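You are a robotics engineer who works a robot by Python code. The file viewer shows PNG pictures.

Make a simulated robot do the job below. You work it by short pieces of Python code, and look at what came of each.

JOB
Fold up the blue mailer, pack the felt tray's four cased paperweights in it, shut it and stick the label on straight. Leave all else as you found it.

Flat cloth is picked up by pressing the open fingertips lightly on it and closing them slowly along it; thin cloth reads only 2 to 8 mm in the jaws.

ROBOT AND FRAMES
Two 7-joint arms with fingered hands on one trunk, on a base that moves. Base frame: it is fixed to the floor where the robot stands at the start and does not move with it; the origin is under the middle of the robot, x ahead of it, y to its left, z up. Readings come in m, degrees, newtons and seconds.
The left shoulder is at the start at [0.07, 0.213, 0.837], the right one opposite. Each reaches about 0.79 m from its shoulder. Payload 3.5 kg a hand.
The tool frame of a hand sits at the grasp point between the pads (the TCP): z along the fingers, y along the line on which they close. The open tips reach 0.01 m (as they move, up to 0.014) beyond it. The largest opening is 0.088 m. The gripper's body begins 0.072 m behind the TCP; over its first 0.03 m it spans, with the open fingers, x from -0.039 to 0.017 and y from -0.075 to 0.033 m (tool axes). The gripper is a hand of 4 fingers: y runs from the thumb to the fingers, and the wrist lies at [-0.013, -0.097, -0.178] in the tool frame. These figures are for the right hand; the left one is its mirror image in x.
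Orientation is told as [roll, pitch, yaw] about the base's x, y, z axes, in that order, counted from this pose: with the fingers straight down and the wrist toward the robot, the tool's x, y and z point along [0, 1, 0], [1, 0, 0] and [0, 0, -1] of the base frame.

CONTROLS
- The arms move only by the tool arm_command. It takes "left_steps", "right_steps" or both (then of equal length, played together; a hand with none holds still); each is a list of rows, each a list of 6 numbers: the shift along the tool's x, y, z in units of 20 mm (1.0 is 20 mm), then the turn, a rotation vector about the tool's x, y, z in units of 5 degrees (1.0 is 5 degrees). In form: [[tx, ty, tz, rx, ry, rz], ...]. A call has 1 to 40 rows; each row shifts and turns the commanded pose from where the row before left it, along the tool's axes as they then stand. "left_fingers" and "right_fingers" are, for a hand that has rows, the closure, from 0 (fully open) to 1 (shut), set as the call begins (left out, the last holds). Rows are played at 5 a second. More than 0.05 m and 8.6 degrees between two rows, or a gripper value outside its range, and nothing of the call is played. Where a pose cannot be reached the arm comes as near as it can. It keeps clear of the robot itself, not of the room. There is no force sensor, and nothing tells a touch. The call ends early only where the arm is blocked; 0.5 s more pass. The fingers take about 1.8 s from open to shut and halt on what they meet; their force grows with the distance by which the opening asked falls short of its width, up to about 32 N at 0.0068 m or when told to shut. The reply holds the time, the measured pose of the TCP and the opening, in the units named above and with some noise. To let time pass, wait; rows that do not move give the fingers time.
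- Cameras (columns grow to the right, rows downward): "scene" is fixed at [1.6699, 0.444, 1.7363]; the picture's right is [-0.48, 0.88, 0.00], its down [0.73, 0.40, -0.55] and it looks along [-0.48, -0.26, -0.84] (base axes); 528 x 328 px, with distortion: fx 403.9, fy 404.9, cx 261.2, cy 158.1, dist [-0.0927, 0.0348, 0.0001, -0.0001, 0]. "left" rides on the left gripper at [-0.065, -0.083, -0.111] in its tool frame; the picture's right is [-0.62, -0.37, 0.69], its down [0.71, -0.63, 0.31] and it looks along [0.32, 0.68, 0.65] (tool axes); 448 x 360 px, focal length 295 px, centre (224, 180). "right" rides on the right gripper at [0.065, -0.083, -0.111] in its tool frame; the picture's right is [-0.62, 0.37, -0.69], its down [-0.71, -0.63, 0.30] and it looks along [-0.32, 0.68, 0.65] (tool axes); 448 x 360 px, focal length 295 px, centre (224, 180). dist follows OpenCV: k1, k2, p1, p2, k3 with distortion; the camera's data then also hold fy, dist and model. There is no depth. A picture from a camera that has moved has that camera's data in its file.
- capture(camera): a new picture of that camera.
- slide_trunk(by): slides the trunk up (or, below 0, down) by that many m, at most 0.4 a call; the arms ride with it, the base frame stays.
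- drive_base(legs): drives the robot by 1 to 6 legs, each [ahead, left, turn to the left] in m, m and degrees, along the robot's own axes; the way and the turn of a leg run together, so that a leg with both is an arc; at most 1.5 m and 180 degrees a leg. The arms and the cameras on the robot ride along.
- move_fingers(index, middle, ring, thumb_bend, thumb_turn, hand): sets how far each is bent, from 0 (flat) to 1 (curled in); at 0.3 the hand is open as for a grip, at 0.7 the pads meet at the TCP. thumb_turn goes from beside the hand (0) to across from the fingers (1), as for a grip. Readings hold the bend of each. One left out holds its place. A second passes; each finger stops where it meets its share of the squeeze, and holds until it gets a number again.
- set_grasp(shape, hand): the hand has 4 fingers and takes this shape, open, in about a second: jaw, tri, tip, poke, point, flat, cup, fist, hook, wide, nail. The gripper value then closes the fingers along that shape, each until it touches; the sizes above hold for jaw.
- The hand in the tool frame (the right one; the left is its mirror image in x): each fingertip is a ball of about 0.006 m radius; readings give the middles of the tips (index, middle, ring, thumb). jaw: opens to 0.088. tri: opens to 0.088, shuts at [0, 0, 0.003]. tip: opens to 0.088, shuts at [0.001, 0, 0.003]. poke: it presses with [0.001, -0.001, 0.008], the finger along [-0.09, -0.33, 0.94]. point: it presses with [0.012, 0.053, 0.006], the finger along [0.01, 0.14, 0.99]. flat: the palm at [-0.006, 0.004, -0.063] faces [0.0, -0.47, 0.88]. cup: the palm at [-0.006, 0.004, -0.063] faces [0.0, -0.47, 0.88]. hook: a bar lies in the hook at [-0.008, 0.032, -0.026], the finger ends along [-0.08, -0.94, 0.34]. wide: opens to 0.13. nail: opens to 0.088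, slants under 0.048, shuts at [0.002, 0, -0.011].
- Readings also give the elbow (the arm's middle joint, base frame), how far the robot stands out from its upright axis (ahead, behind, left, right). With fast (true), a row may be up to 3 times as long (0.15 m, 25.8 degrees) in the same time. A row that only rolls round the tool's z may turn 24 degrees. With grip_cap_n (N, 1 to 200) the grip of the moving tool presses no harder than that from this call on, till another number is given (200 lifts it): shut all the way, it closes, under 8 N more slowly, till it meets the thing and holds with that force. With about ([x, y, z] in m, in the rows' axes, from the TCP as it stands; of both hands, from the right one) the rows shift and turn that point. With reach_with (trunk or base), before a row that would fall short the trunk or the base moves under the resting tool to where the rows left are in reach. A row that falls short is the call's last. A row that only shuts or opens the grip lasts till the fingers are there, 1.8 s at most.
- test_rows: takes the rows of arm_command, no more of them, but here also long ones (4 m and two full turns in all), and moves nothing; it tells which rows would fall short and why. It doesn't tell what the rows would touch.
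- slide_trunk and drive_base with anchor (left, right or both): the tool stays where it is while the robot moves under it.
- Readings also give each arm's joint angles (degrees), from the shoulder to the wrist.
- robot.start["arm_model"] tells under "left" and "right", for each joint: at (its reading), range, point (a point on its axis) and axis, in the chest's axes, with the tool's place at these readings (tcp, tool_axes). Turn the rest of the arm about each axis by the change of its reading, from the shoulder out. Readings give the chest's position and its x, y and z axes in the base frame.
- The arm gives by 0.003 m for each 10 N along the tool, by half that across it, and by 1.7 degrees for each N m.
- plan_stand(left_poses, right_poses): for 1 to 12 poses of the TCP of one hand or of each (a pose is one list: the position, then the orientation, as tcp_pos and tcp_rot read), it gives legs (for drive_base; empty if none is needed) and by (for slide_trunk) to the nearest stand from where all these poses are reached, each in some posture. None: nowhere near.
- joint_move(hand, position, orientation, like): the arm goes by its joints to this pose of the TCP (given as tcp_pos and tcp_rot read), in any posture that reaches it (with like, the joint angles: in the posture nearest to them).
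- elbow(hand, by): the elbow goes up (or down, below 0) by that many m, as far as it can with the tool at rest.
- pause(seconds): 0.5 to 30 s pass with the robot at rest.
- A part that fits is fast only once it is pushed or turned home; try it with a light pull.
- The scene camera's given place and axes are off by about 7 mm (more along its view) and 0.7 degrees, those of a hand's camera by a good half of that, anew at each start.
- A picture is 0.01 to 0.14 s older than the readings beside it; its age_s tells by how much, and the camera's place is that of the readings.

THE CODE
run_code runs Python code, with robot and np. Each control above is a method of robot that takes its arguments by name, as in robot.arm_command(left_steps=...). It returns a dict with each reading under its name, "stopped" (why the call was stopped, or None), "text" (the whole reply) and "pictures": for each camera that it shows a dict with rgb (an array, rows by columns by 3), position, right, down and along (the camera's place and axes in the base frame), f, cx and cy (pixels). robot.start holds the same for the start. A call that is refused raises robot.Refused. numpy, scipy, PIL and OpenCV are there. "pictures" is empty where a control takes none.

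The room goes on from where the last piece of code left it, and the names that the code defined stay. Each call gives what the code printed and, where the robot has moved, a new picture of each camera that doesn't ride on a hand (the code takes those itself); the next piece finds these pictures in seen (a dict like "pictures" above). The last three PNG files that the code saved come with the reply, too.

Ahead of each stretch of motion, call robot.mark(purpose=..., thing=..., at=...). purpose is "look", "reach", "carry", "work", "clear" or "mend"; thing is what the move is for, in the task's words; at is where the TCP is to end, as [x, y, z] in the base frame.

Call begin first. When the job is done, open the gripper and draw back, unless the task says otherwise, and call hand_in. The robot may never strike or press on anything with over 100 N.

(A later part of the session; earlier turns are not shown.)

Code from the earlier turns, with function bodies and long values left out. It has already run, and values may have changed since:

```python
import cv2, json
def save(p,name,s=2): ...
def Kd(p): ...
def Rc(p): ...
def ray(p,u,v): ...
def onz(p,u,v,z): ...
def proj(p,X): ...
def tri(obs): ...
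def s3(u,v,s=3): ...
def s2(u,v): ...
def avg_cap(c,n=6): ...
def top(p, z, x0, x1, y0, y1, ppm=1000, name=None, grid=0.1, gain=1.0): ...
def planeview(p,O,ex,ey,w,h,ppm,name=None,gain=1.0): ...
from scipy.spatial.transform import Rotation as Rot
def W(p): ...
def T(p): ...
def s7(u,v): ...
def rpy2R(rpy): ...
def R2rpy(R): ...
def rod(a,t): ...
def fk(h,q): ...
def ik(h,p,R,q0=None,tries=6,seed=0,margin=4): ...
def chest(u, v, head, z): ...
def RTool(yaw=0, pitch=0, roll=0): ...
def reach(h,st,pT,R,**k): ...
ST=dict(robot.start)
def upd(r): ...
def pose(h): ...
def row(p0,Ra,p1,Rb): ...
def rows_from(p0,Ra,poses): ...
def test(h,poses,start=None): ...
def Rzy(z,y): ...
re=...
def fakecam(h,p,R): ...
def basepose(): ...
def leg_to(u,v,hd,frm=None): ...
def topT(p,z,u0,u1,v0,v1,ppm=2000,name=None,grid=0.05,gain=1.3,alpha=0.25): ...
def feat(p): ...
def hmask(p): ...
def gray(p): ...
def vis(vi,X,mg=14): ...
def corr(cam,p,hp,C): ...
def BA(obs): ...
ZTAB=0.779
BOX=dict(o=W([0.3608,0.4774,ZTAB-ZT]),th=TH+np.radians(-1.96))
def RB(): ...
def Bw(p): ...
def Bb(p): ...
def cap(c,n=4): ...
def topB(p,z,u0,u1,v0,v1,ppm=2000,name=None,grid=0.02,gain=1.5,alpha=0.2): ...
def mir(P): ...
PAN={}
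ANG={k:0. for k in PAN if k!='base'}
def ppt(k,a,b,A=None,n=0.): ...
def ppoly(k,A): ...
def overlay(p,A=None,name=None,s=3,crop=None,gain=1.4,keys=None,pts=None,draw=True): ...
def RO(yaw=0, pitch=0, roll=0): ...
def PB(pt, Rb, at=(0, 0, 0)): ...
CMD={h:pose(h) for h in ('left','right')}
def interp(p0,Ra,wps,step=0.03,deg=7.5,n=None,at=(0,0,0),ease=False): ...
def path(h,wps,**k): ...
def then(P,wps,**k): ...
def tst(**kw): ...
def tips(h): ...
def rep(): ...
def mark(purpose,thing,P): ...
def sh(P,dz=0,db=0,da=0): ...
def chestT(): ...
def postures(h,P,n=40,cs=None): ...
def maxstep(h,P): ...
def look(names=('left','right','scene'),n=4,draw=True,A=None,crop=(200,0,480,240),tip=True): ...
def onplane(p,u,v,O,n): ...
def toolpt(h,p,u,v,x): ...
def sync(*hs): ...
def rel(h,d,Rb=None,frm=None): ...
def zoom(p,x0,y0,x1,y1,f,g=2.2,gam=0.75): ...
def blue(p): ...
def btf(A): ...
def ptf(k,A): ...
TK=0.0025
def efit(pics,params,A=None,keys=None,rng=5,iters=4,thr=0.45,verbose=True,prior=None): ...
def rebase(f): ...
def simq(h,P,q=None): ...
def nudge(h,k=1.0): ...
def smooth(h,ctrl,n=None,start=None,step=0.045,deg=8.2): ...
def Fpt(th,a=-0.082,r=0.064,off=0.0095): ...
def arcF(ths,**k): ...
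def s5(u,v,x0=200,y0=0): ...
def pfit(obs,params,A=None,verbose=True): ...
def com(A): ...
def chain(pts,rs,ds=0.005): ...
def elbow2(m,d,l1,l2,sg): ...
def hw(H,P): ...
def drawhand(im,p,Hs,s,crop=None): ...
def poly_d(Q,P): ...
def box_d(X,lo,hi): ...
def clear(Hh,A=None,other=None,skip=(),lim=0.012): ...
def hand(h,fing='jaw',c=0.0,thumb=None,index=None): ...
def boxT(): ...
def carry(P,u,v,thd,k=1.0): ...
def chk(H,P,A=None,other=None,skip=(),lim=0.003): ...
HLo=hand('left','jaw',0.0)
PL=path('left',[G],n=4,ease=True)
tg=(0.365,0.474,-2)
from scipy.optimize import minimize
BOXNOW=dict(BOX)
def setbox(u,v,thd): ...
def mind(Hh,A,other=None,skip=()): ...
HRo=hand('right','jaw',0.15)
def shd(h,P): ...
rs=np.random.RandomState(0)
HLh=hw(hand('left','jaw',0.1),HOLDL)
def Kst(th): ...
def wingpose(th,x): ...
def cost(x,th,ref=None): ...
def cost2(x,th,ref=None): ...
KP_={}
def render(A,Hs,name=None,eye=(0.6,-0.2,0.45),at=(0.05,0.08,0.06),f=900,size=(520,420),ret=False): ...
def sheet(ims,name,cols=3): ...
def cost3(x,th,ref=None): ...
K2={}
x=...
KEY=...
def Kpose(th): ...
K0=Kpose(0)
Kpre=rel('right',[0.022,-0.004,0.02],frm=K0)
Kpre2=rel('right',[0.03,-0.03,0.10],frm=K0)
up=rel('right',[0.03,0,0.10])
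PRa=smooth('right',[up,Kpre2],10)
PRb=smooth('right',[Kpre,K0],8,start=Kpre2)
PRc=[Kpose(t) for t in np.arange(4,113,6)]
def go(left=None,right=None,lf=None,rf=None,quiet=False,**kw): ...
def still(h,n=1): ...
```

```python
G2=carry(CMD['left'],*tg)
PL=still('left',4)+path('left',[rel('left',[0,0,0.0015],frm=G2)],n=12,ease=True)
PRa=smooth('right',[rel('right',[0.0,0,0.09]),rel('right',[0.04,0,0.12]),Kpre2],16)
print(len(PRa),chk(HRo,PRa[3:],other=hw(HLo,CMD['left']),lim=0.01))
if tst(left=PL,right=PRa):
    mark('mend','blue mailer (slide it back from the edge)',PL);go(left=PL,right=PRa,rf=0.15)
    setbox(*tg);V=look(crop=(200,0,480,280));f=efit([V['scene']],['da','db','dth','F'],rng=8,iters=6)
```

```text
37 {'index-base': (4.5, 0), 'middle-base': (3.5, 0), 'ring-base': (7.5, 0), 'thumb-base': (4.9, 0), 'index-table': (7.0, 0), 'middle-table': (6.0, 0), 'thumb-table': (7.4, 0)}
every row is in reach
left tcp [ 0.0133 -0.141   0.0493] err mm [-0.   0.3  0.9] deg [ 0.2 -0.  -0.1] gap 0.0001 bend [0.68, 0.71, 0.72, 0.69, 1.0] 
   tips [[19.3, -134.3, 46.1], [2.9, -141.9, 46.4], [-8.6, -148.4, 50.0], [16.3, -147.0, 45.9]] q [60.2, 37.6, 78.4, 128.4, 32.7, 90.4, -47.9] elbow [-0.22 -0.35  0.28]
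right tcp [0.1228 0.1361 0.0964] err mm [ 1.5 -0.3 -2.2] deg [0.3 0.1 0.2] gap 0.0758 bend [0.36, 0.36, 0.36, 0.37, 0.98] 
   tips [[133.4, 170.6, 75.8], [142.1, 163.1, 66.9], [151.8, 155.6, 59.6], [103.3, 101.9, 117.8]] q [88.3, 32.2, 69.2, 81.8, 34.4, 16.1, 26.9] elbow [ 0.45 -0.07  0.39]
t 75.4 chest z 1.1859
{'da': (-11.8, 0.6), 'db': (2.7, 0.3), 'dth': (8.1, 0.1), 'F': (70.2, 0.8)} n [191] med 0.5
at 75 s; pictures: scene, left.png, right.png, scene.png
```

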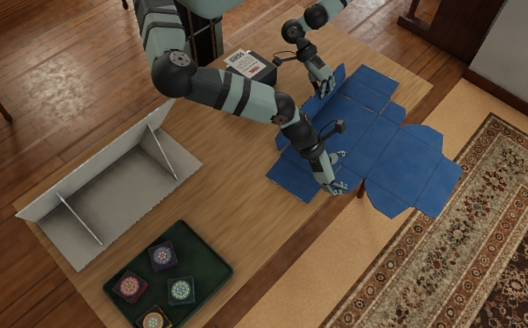

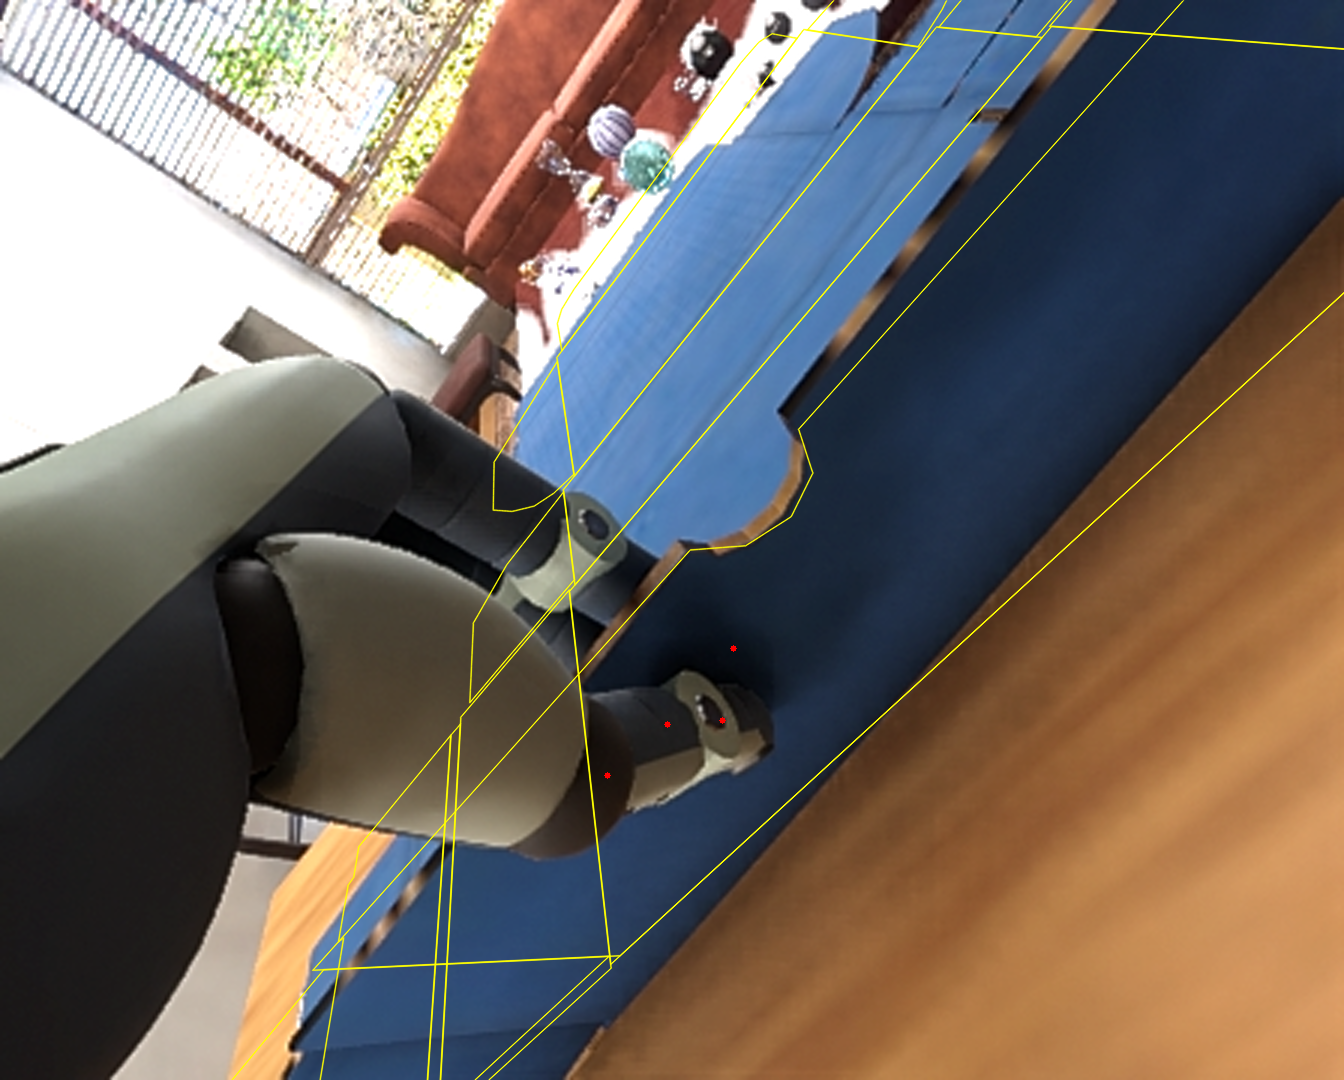

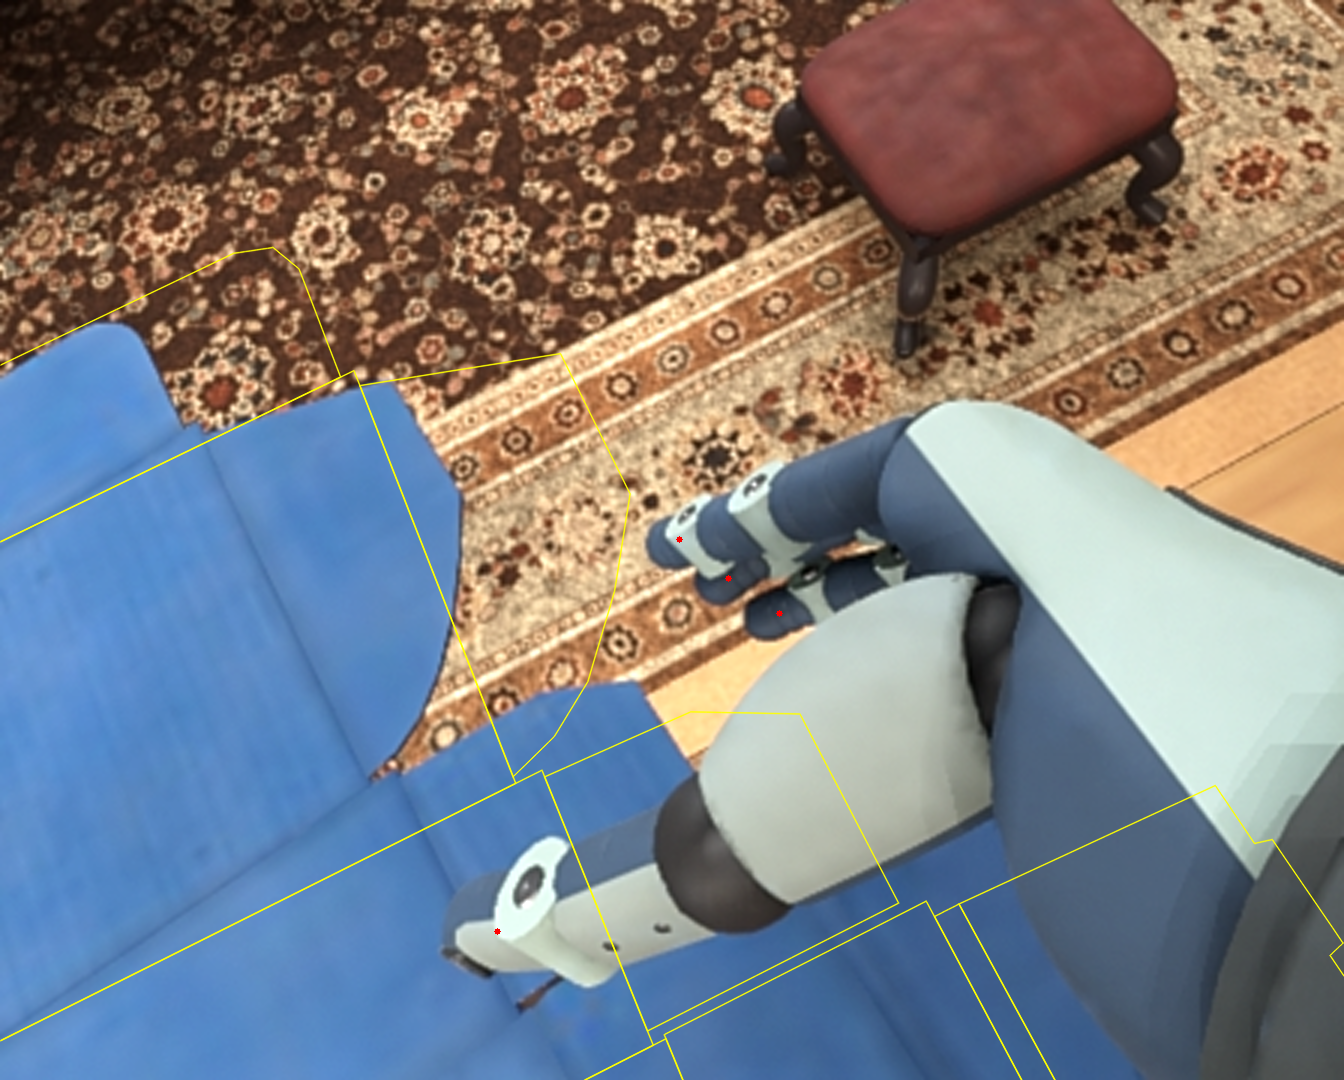

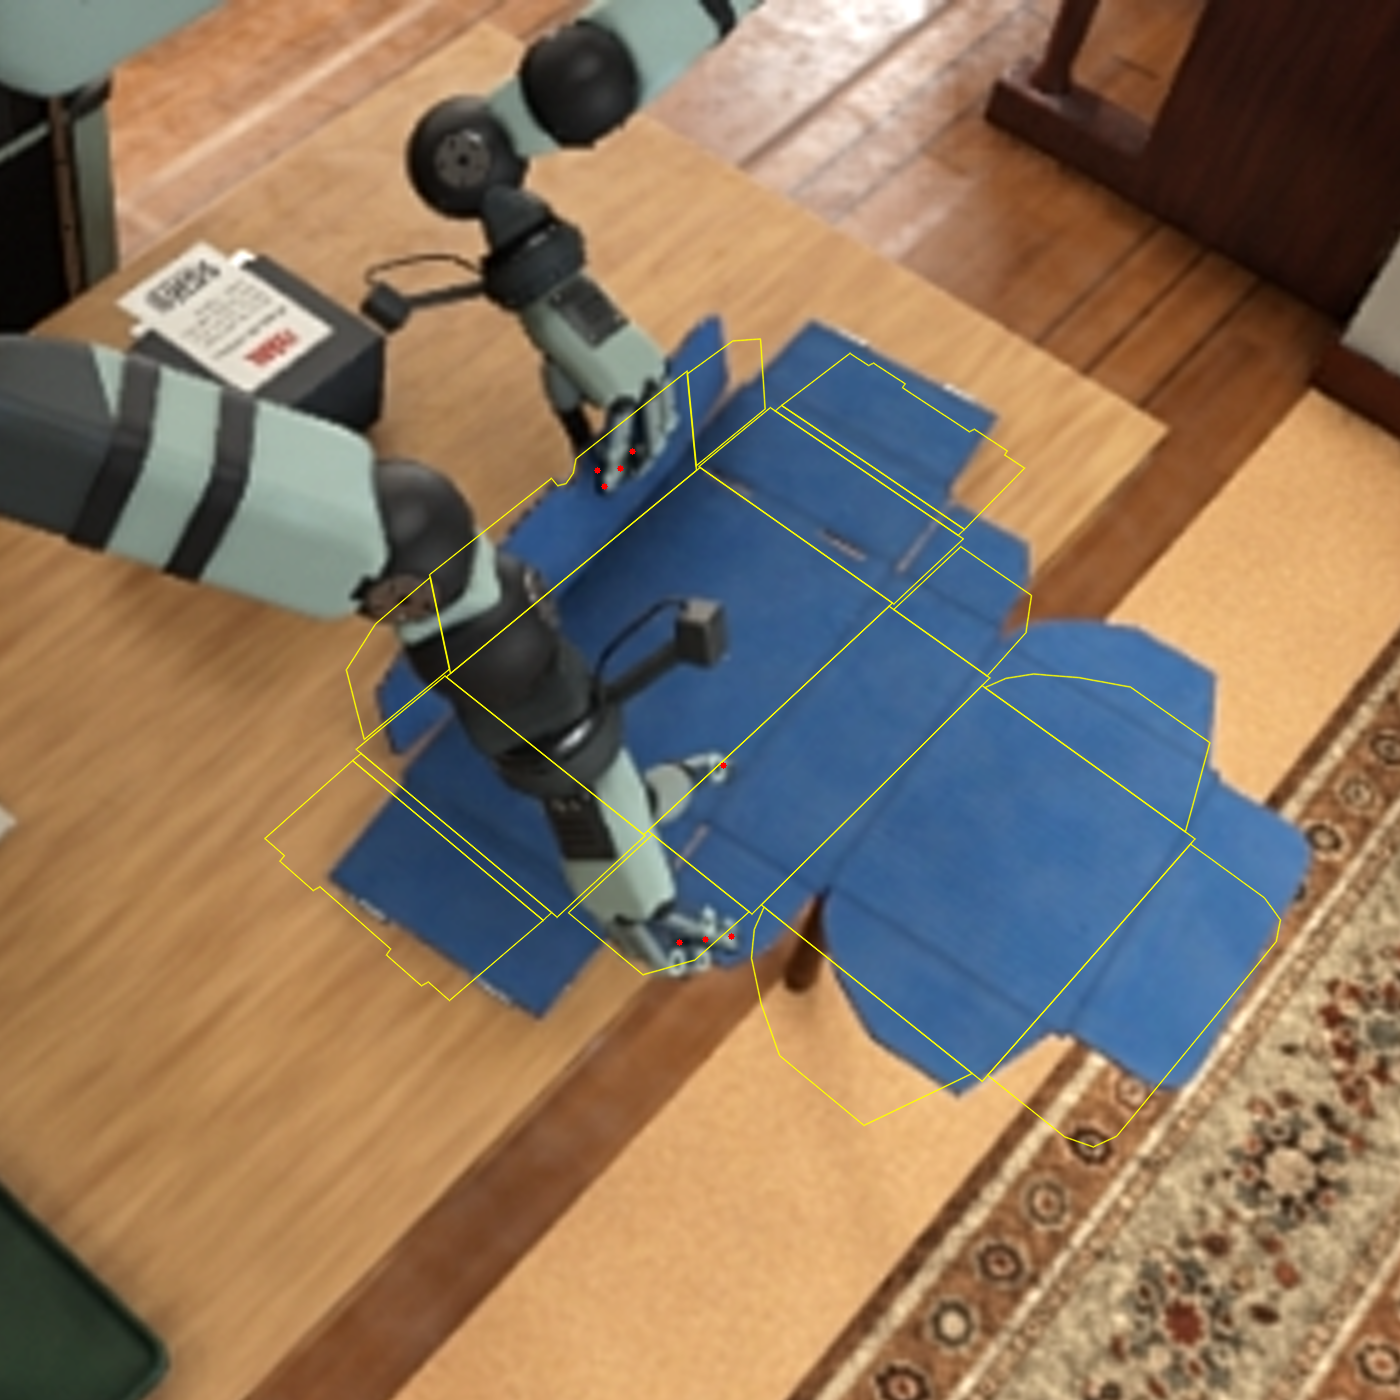

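```python
f=efit([V['scene'],V['right']],['da','db','dth','F'],A=f,rng=4);rebase(f);print(boxT())
def bez(h,ctrl,end,start=None,rot=(0.0,1.0),step=0.04,deg=8.0,nmin=4,at=(0,0,0),ease=0.5):
    """position: Bezier through box-frame control points; turn spread over rot=(t0,t1)"""
    p0,Ra=start or CMD[h];at=np.array(at,float);C=np.array([p0+Ra@at]+[Bw(c) for c in ctrl]+[end[0]+end[1]@at]);rv=Rot.from_matrix(Ra.T@end[1]).as_rotvec()
    tt=np.linspace(0,1,200);Q=np.repeat(C[None],200,0)
    while Q.shape[1]>1: Q=Q[:,:-1]*(1-tt[:,None,None])+Q[:,1:]*tt[:,None,None]
    Q=Q[:,0];x=np.clip((tt-rot[0])/(rot[1]-rot[0]),0,1);x=x-0.5*np.sin(2*np.pi*x)/(2*np.pi)
    Rs=Ra@Rot.from_rotvec(x[:,None]*rv).as_matrix();Pp=Q-Rs@at
    c=np.maximum(np.linalg.norm(np.diff(Pp,axis=0),axis=1)/step,np.diff(x)*np.degrees(np.linalg.norm(rv))/deg)+1e-6;s=np.r_[0,np.cumsum(c)]
    n=max(nmin,int(np.ceil(s[-1]))+2);u=np.arange(1,n+1)/n
    w=np.minimum(1,np.minimum(np.arange(n)+0.5,n-np.arange(n)-0.5)/2+0.25);u=np.cumsum(w)/w.sum()
    t=np.interp(u*s[-1],s,tt);out=[]
    for ti in t:
        R=Ra@Rot.from_rotvec(np.interp(ti,tt,x)*rv).as_matrix();out.append((np.array([np.interp(ti,tt,Q[:,j]) for j in range(3)])-R@at,R))
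    return out
PL=path('left',[carry(CMD['left'],*tg)],n=5,ease=True)
mark('mend','blue mailer (turn it square)',PL);go(left=PL,quiet=True)
setbox(*tg);V=look(('scene','right'),crop=(200,0,480,280));f=efit([V['scene'],V['right']],['da','db','dth','F'],rng=8,iters=6)
```

```text
{'da': (-13.5, 0.5), 'db': (3.0, 0.3), 'dth': (8.2, 0.1), 'F': (69.4, 0.8)} n [179, 16] med 0.48
(np.float64(0.3516), np.float64(0.4774), np.float64(6.2))
{'da': (-4.6, 0.4), 'db': (2.0, 0.2), 'dth': (4.1, 0.1), 'F': (72.5, 0.8)} n [191, 23] med 0.49
at 77 s; pictures: scene, scene.png, right.png
```

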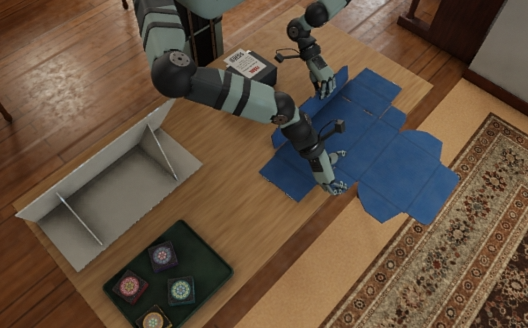

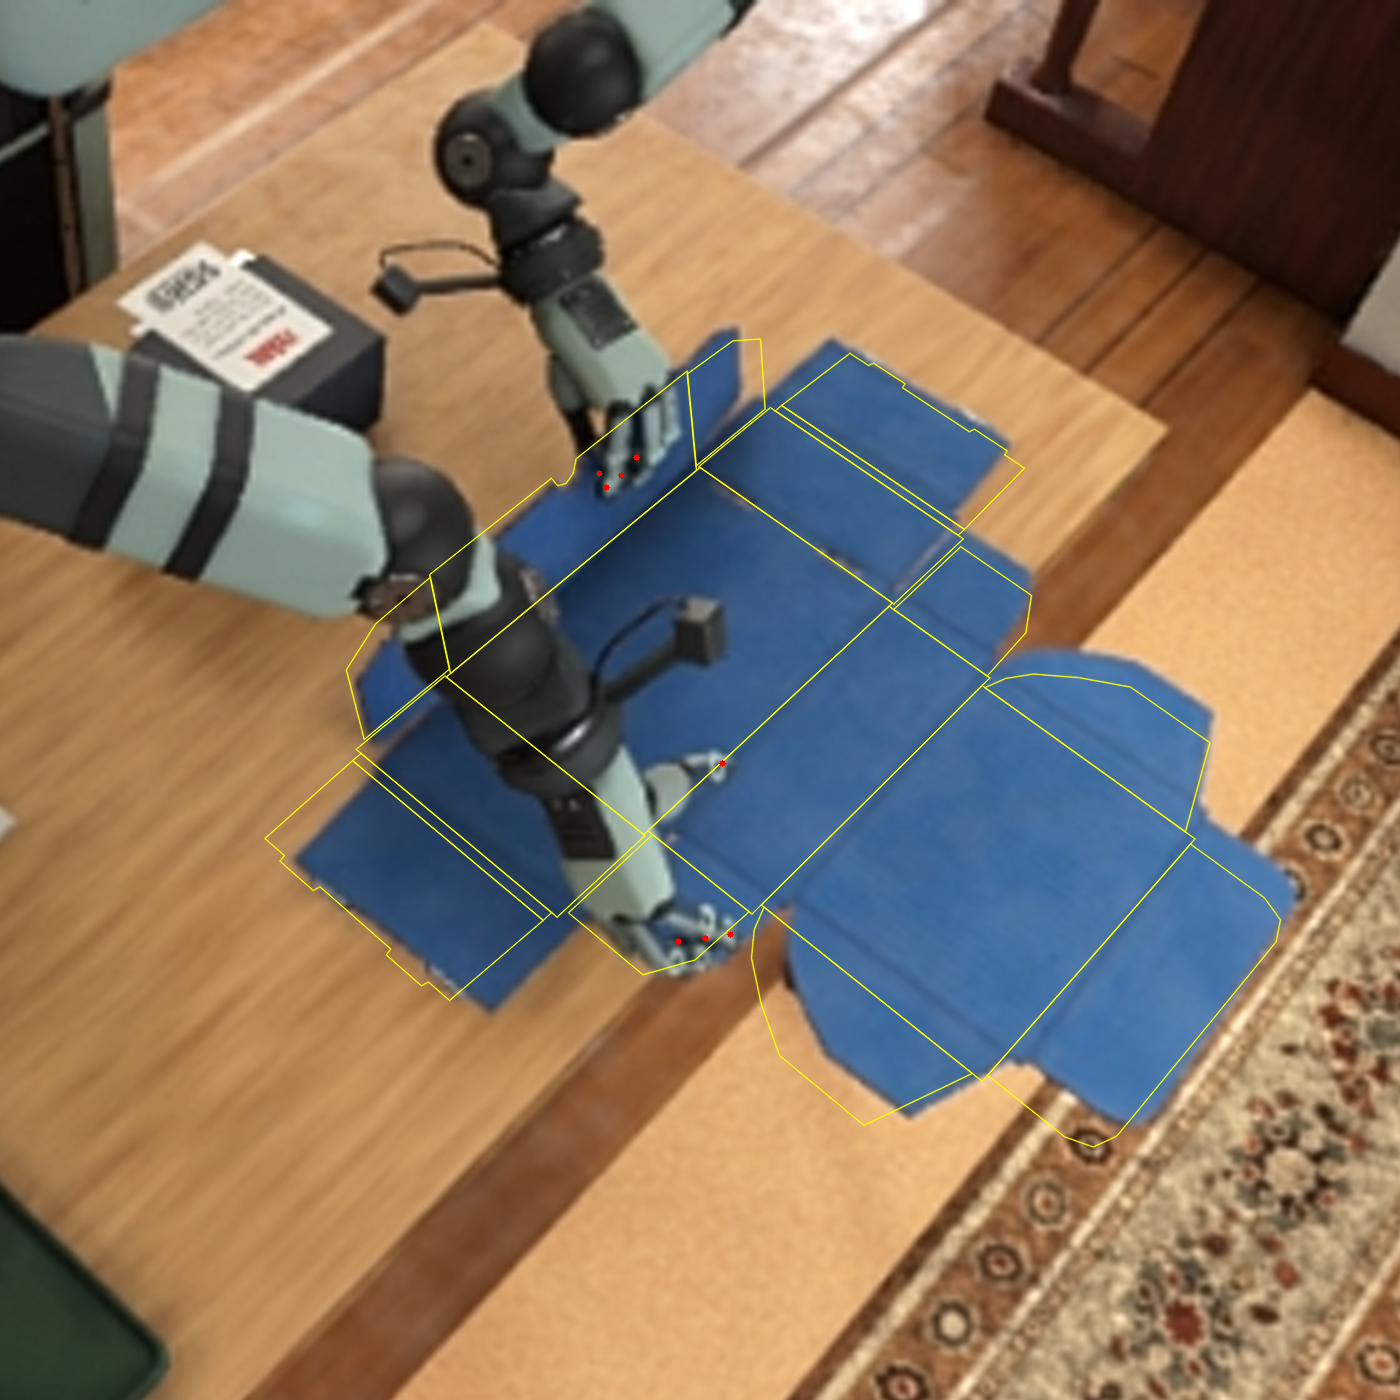

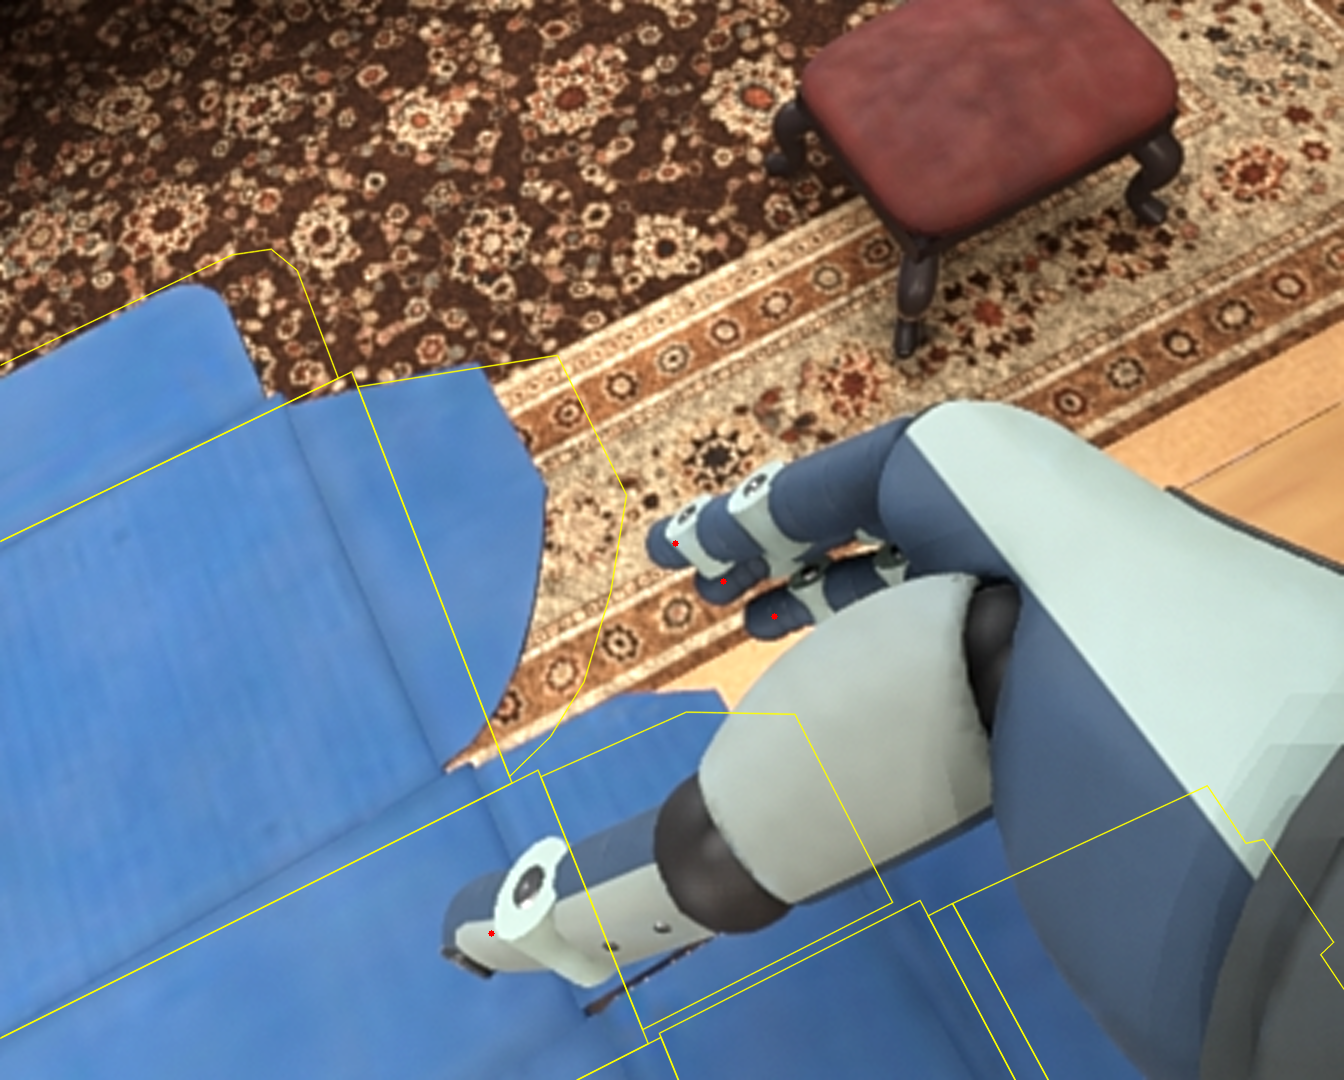

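```python
rebase(f);u_,v_,th_=boxT()
G3=rel('left',[0,0,-0.0015],frm=carry(CMD['left'],u_+0.004,v_-0.013,th_-4))
go(left=path('left',[G3],n=3,ease=True),quiet=True)
mark('clear','blue mailer (front wall)',CMD['left'][0])
go(left=still('left',3),lf=0.55,quiet=True)
V=look(('scene','right'),crop=(200,0,480,280));f=efit([V['scene'],V['right']],['da','db','dth','F'],A={'db':-12,'dth':-2,'da':3},rng=8,iters=6)
rebase(f);print(boxT());ANG['F']=f['F']
HOLDL=PB([0.02,-0.015,0.0065],RO(-52));HLh=hw(hand('left','jaw',0.1),HOLDL)
PL=bez('left',[[-0.035,-0.10,0.135],[0.0,-0.06,0.135],[0.02,-0.005,0.10]],rel('left',[0,0,0.014],frm=HOLDL),rot=(0.2,0.9));PL=then(PL,[HOLDL],n=3)
print(len(PL),chk(hand('left','jaw',0.1),PL[:-3],other=hw(HRo,pose('right')),lim=0.008))
K0=Kpose(0);print(shd('right',K0),clear(hw(HRo,K0),lim=0.008))
```

```text
{'da': (0.3, 0.4), 'db': (-9.2, 0.3), 'dth': (-2.2, 0.1), 'F': (68.4, 0.8)} n [192, 31] med 0.48
(np.float64(0.3612), np.float64(0.4669), np.float64(-0.1))
13 {'index-base': (6.6, 9), 'middle-base': (5.6, 9), 'thumb-base': (7.1, 9)}
0.5472649462608481 {'palm-eBR': 6.0, 'index-wR': 1.5, 'palm-table': 5.3}
at 80 s; pictures: scene, scene.png, right.png
```

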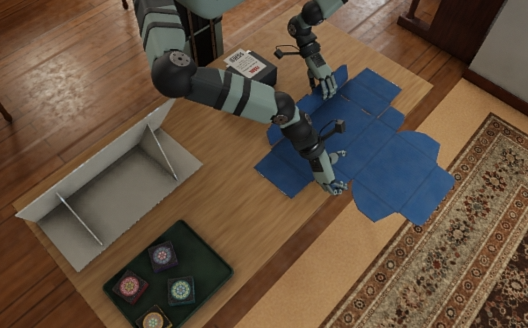

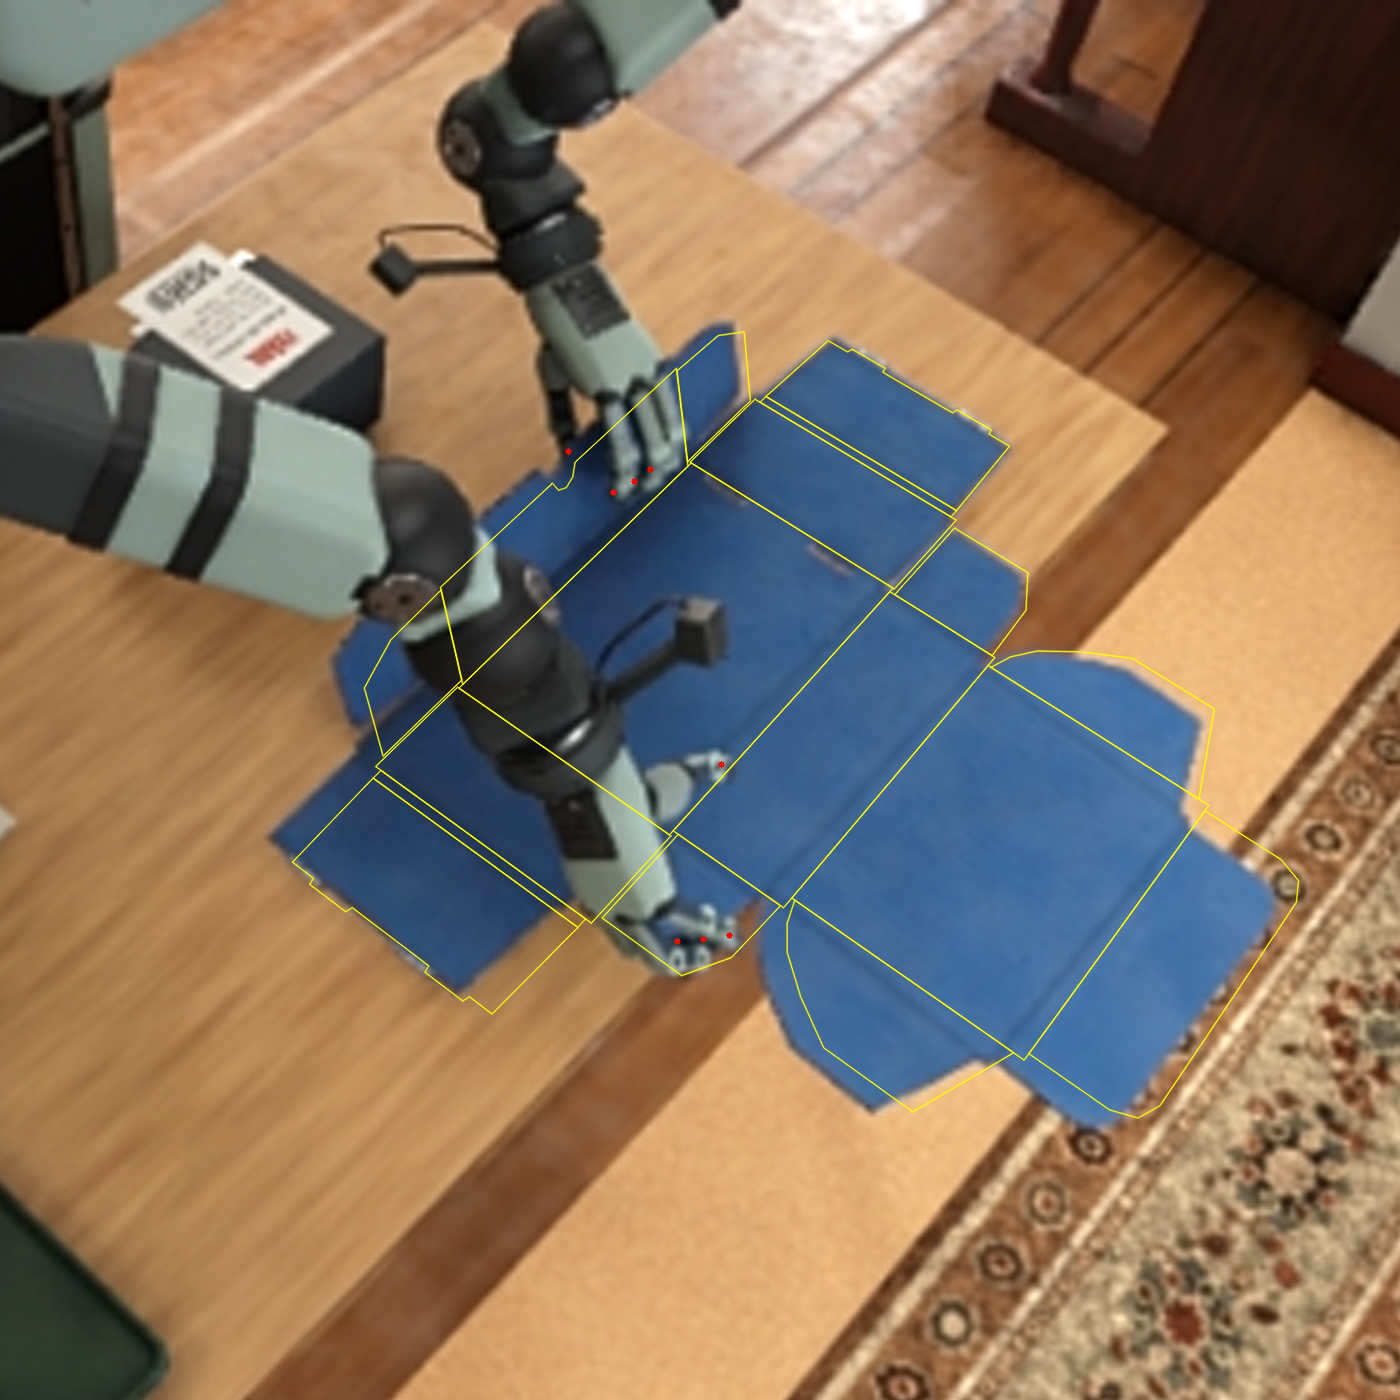

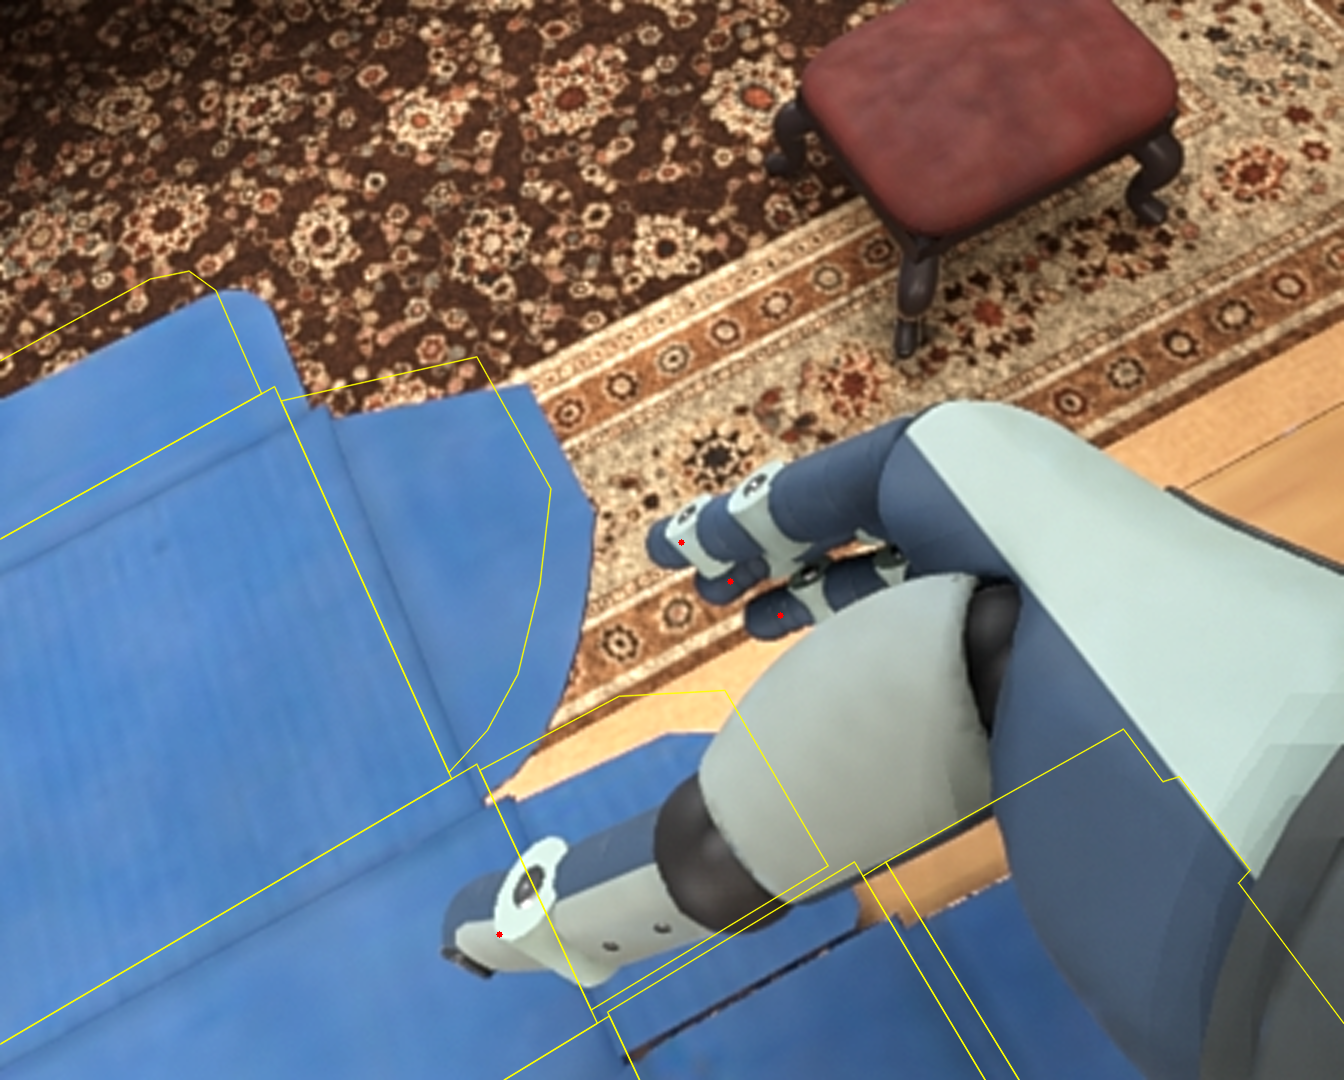

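```python
f=efit([V['scene'],V['right']],['da','db','dth','F','K','lid','wR','wL','tuck'],rng=4,iters=4)
g=efit([V['right']],['da','db'],keys=['wR','eBR','tuck','lid'],rng=6,iters=4)
overlay(V['right'],f,'right.png');overlay(V['scene'],f,'scene.png',5,(200,0,480,280))
for uv in [(1010,575),(1300,430),(560,735)]: pass
e1=Bb(onz(V['right'],*s3(560,722),ZTAB));e2=Bb(onz(V['right'],*s3(1330,340),ZTAB));print('table edge in box frame',e1,e2,T(Bw(e1)),T(Bw(e2)))
```

```text
{'da': (-0.4, 0.3), 'db': (0.1, 0.2), 'dth': (-0.0, 0.1), 'F': (68.4, 0.7), 'K': (0.2, 1.0), 'lid': (-2.4, 1.5), 'wR': (0.7, 1.2), 'wL': (-0.8, 1.2), 'tuck': (-0.4, 2.9)} n [185, 27] med 0.25
{'da': (-0.8, 0.3), 'db': (-0.1, 0.2)} n [22] med 0.21
table edge in box frame [0.13485123 0.16403313 0.        ] [0.38747565 0.15553075 0.        ] [0.49641694 0.63064778 0.002     ] [0.74902003 0.62153377 0.002     ]
at 80 s; pictures: right.png, scene.png
```

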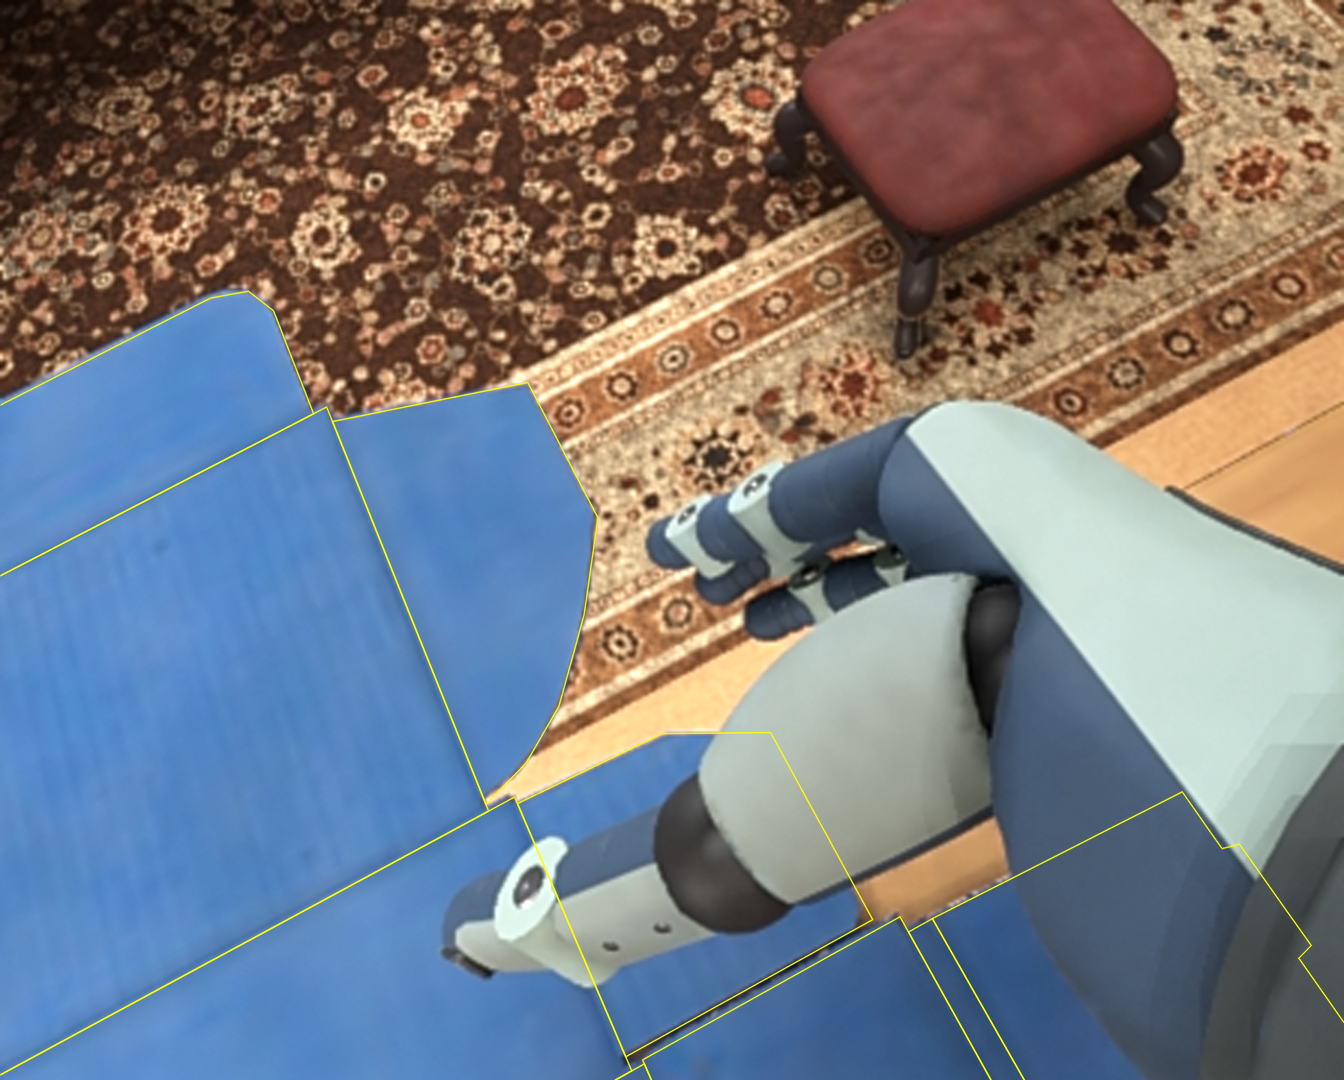

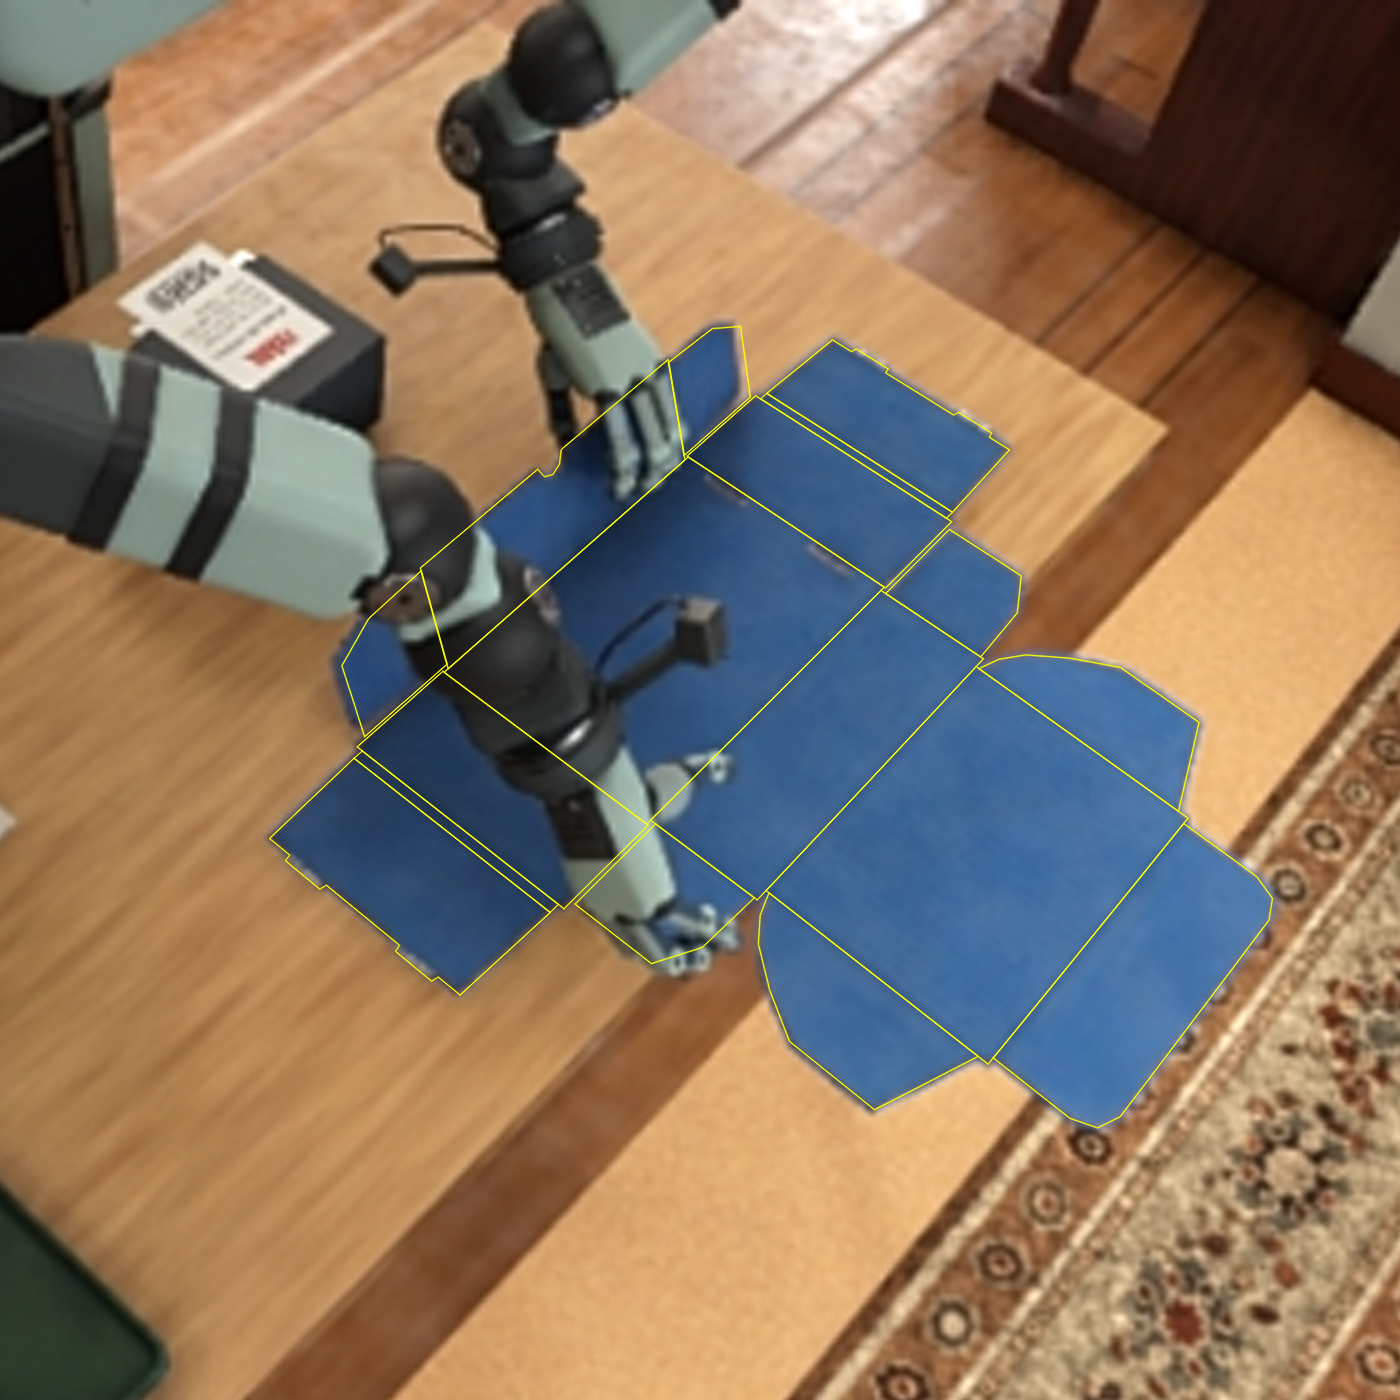

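```python
ANG['F']=65.;ANG['lid']=-2.
K0=Kpose(0);k0=Bb(K0[0]);K0=rel('right',[0.0015,0,-0.002],frm=K0)
PR=bez('right',[k0+[0.035,-0.01,0.045],k0+[0.022,-0.006,0.004]],K0,nmin=10)
print(chk(HRo,PR,other=HLh,lim=0.004),chk(hand('left','jaw',0.1),PL[:-3],other=hw(HRo,pose('right')),lim=0.005))
ok=tst(left=PL,right=PR)
w=chk(HRo,PR,other=HLh,lim=0.004)
if ok and min([v[0] for v in w.values()]+[9])>-0.5:
    mark('reach','blue mailer (back wall)',PR);go(left=PL,right=[CMD['right']]*(len(PL)-len(PR))+PR,lf=0.1)
    V=look(crop=(200,0,480,280))
```

```text
{'index-wR': (2.5, 9), 'palm-table': (3.4, 9)} {}
left hand would fall short: row 4, 5, 6, 7, 8, 9 (row 4: joint 3 at its end (1 is at the shoulder); short by 0.011 m and 5.0 degrees; another posture of the arm reaches the last pose; with reach_with the robot looks for a place from which the rows are in reach)
at 80 s; pictures: scene
```

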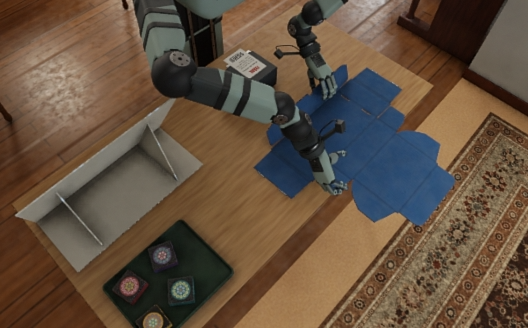

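```python
rep()
HLc=hand('left','jaw',0.1);end=rel('left',[0,0,0.014],frm=HOLDL)
cands={'A':([[-0.035,-0.09,0.125],[0.0,-0.05,0.125],[0.02,-0.005,0.09]],(0.0,0.6)),'B':([[-0.035,-0.09,0.125],[0.0,-0.05,0.125],[0.02,-0.005,0.09]],(0.0,1.0)),'C':([[-0.035,-0.08,0.13],[-0.01,-0.03,0.13],[0.01,0.0,0.09]],(0.3,1.0))}
for k,(c,ro) in cands.items():
    for st in (0.04,0.02):
        P=then(bez('left',c,end,rot=ro,step=st,deg=8 if st>0.03 else 5),[HOLDL],n=3);print(k,st,len(P),chk(HLc,P[:-3],lim=0.006),end=' ');tst(left=P)
```

```text
left tcp [-0.0344 -0.0926  0.0466] err mm [ 1.6 -0.7 -0.3] deg [ 0.1  0.3 -0.1] gap 0.0395 bend [0.53, 0.52, 0.52, 0.52, 1.0] 
   tips [[-23.4, -69.1, 49.7], [-38.5, -65.2, 50.8], [-50.3, -62.9, 53.9], [-40.2, -115.6, 37.2]] q [91.4, 21.5, 42.9, 130.6, 37.2, 80.0, -15.3] elbow [-0.25 -0.12  0.39]
right tcp [0.1651 0.1397 0.0971] err mm [ 2.3 -1.5 -1.5] deg [ 0.3 -0.   0.2] gap 0.0758 bend [0.36, 0.36, 0.36, 0.37, 0.98] 
   tips [[186.9, 168.4, 76.5], [192.5, 158.4, 67.6], [199.0, 148.0, 60.3], [135.0, 114.2, 118.5]] q [88.3, 32.2, 69.2, 82.0, 34.5, 16.2, 27.0] elbow [ 0.39 -0.17  0.39]
t 80.1 chest z 1.1859
A 0.04 13 {'middle-base': (5.6, 9)} every row is in reach
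A 0.02 19 {'middle-base': (5.6, 15)} every row is in reach
B 0.04 12 {'middle-base': (5.6, 8)} every row is in reach
B 0.02 17 {'middle-base': (5.6, 13)} every row is in reach
C 0.04 13 {'thumb-F': (5.3, 1), 'middle-base': (5.6, 9)} every row is in reach
C 0.02 18 {'thumb-F': (5.6, 2), 'middle-base': (5.6, 14)} every row is in reach
at 80 s; pictures: scene
```

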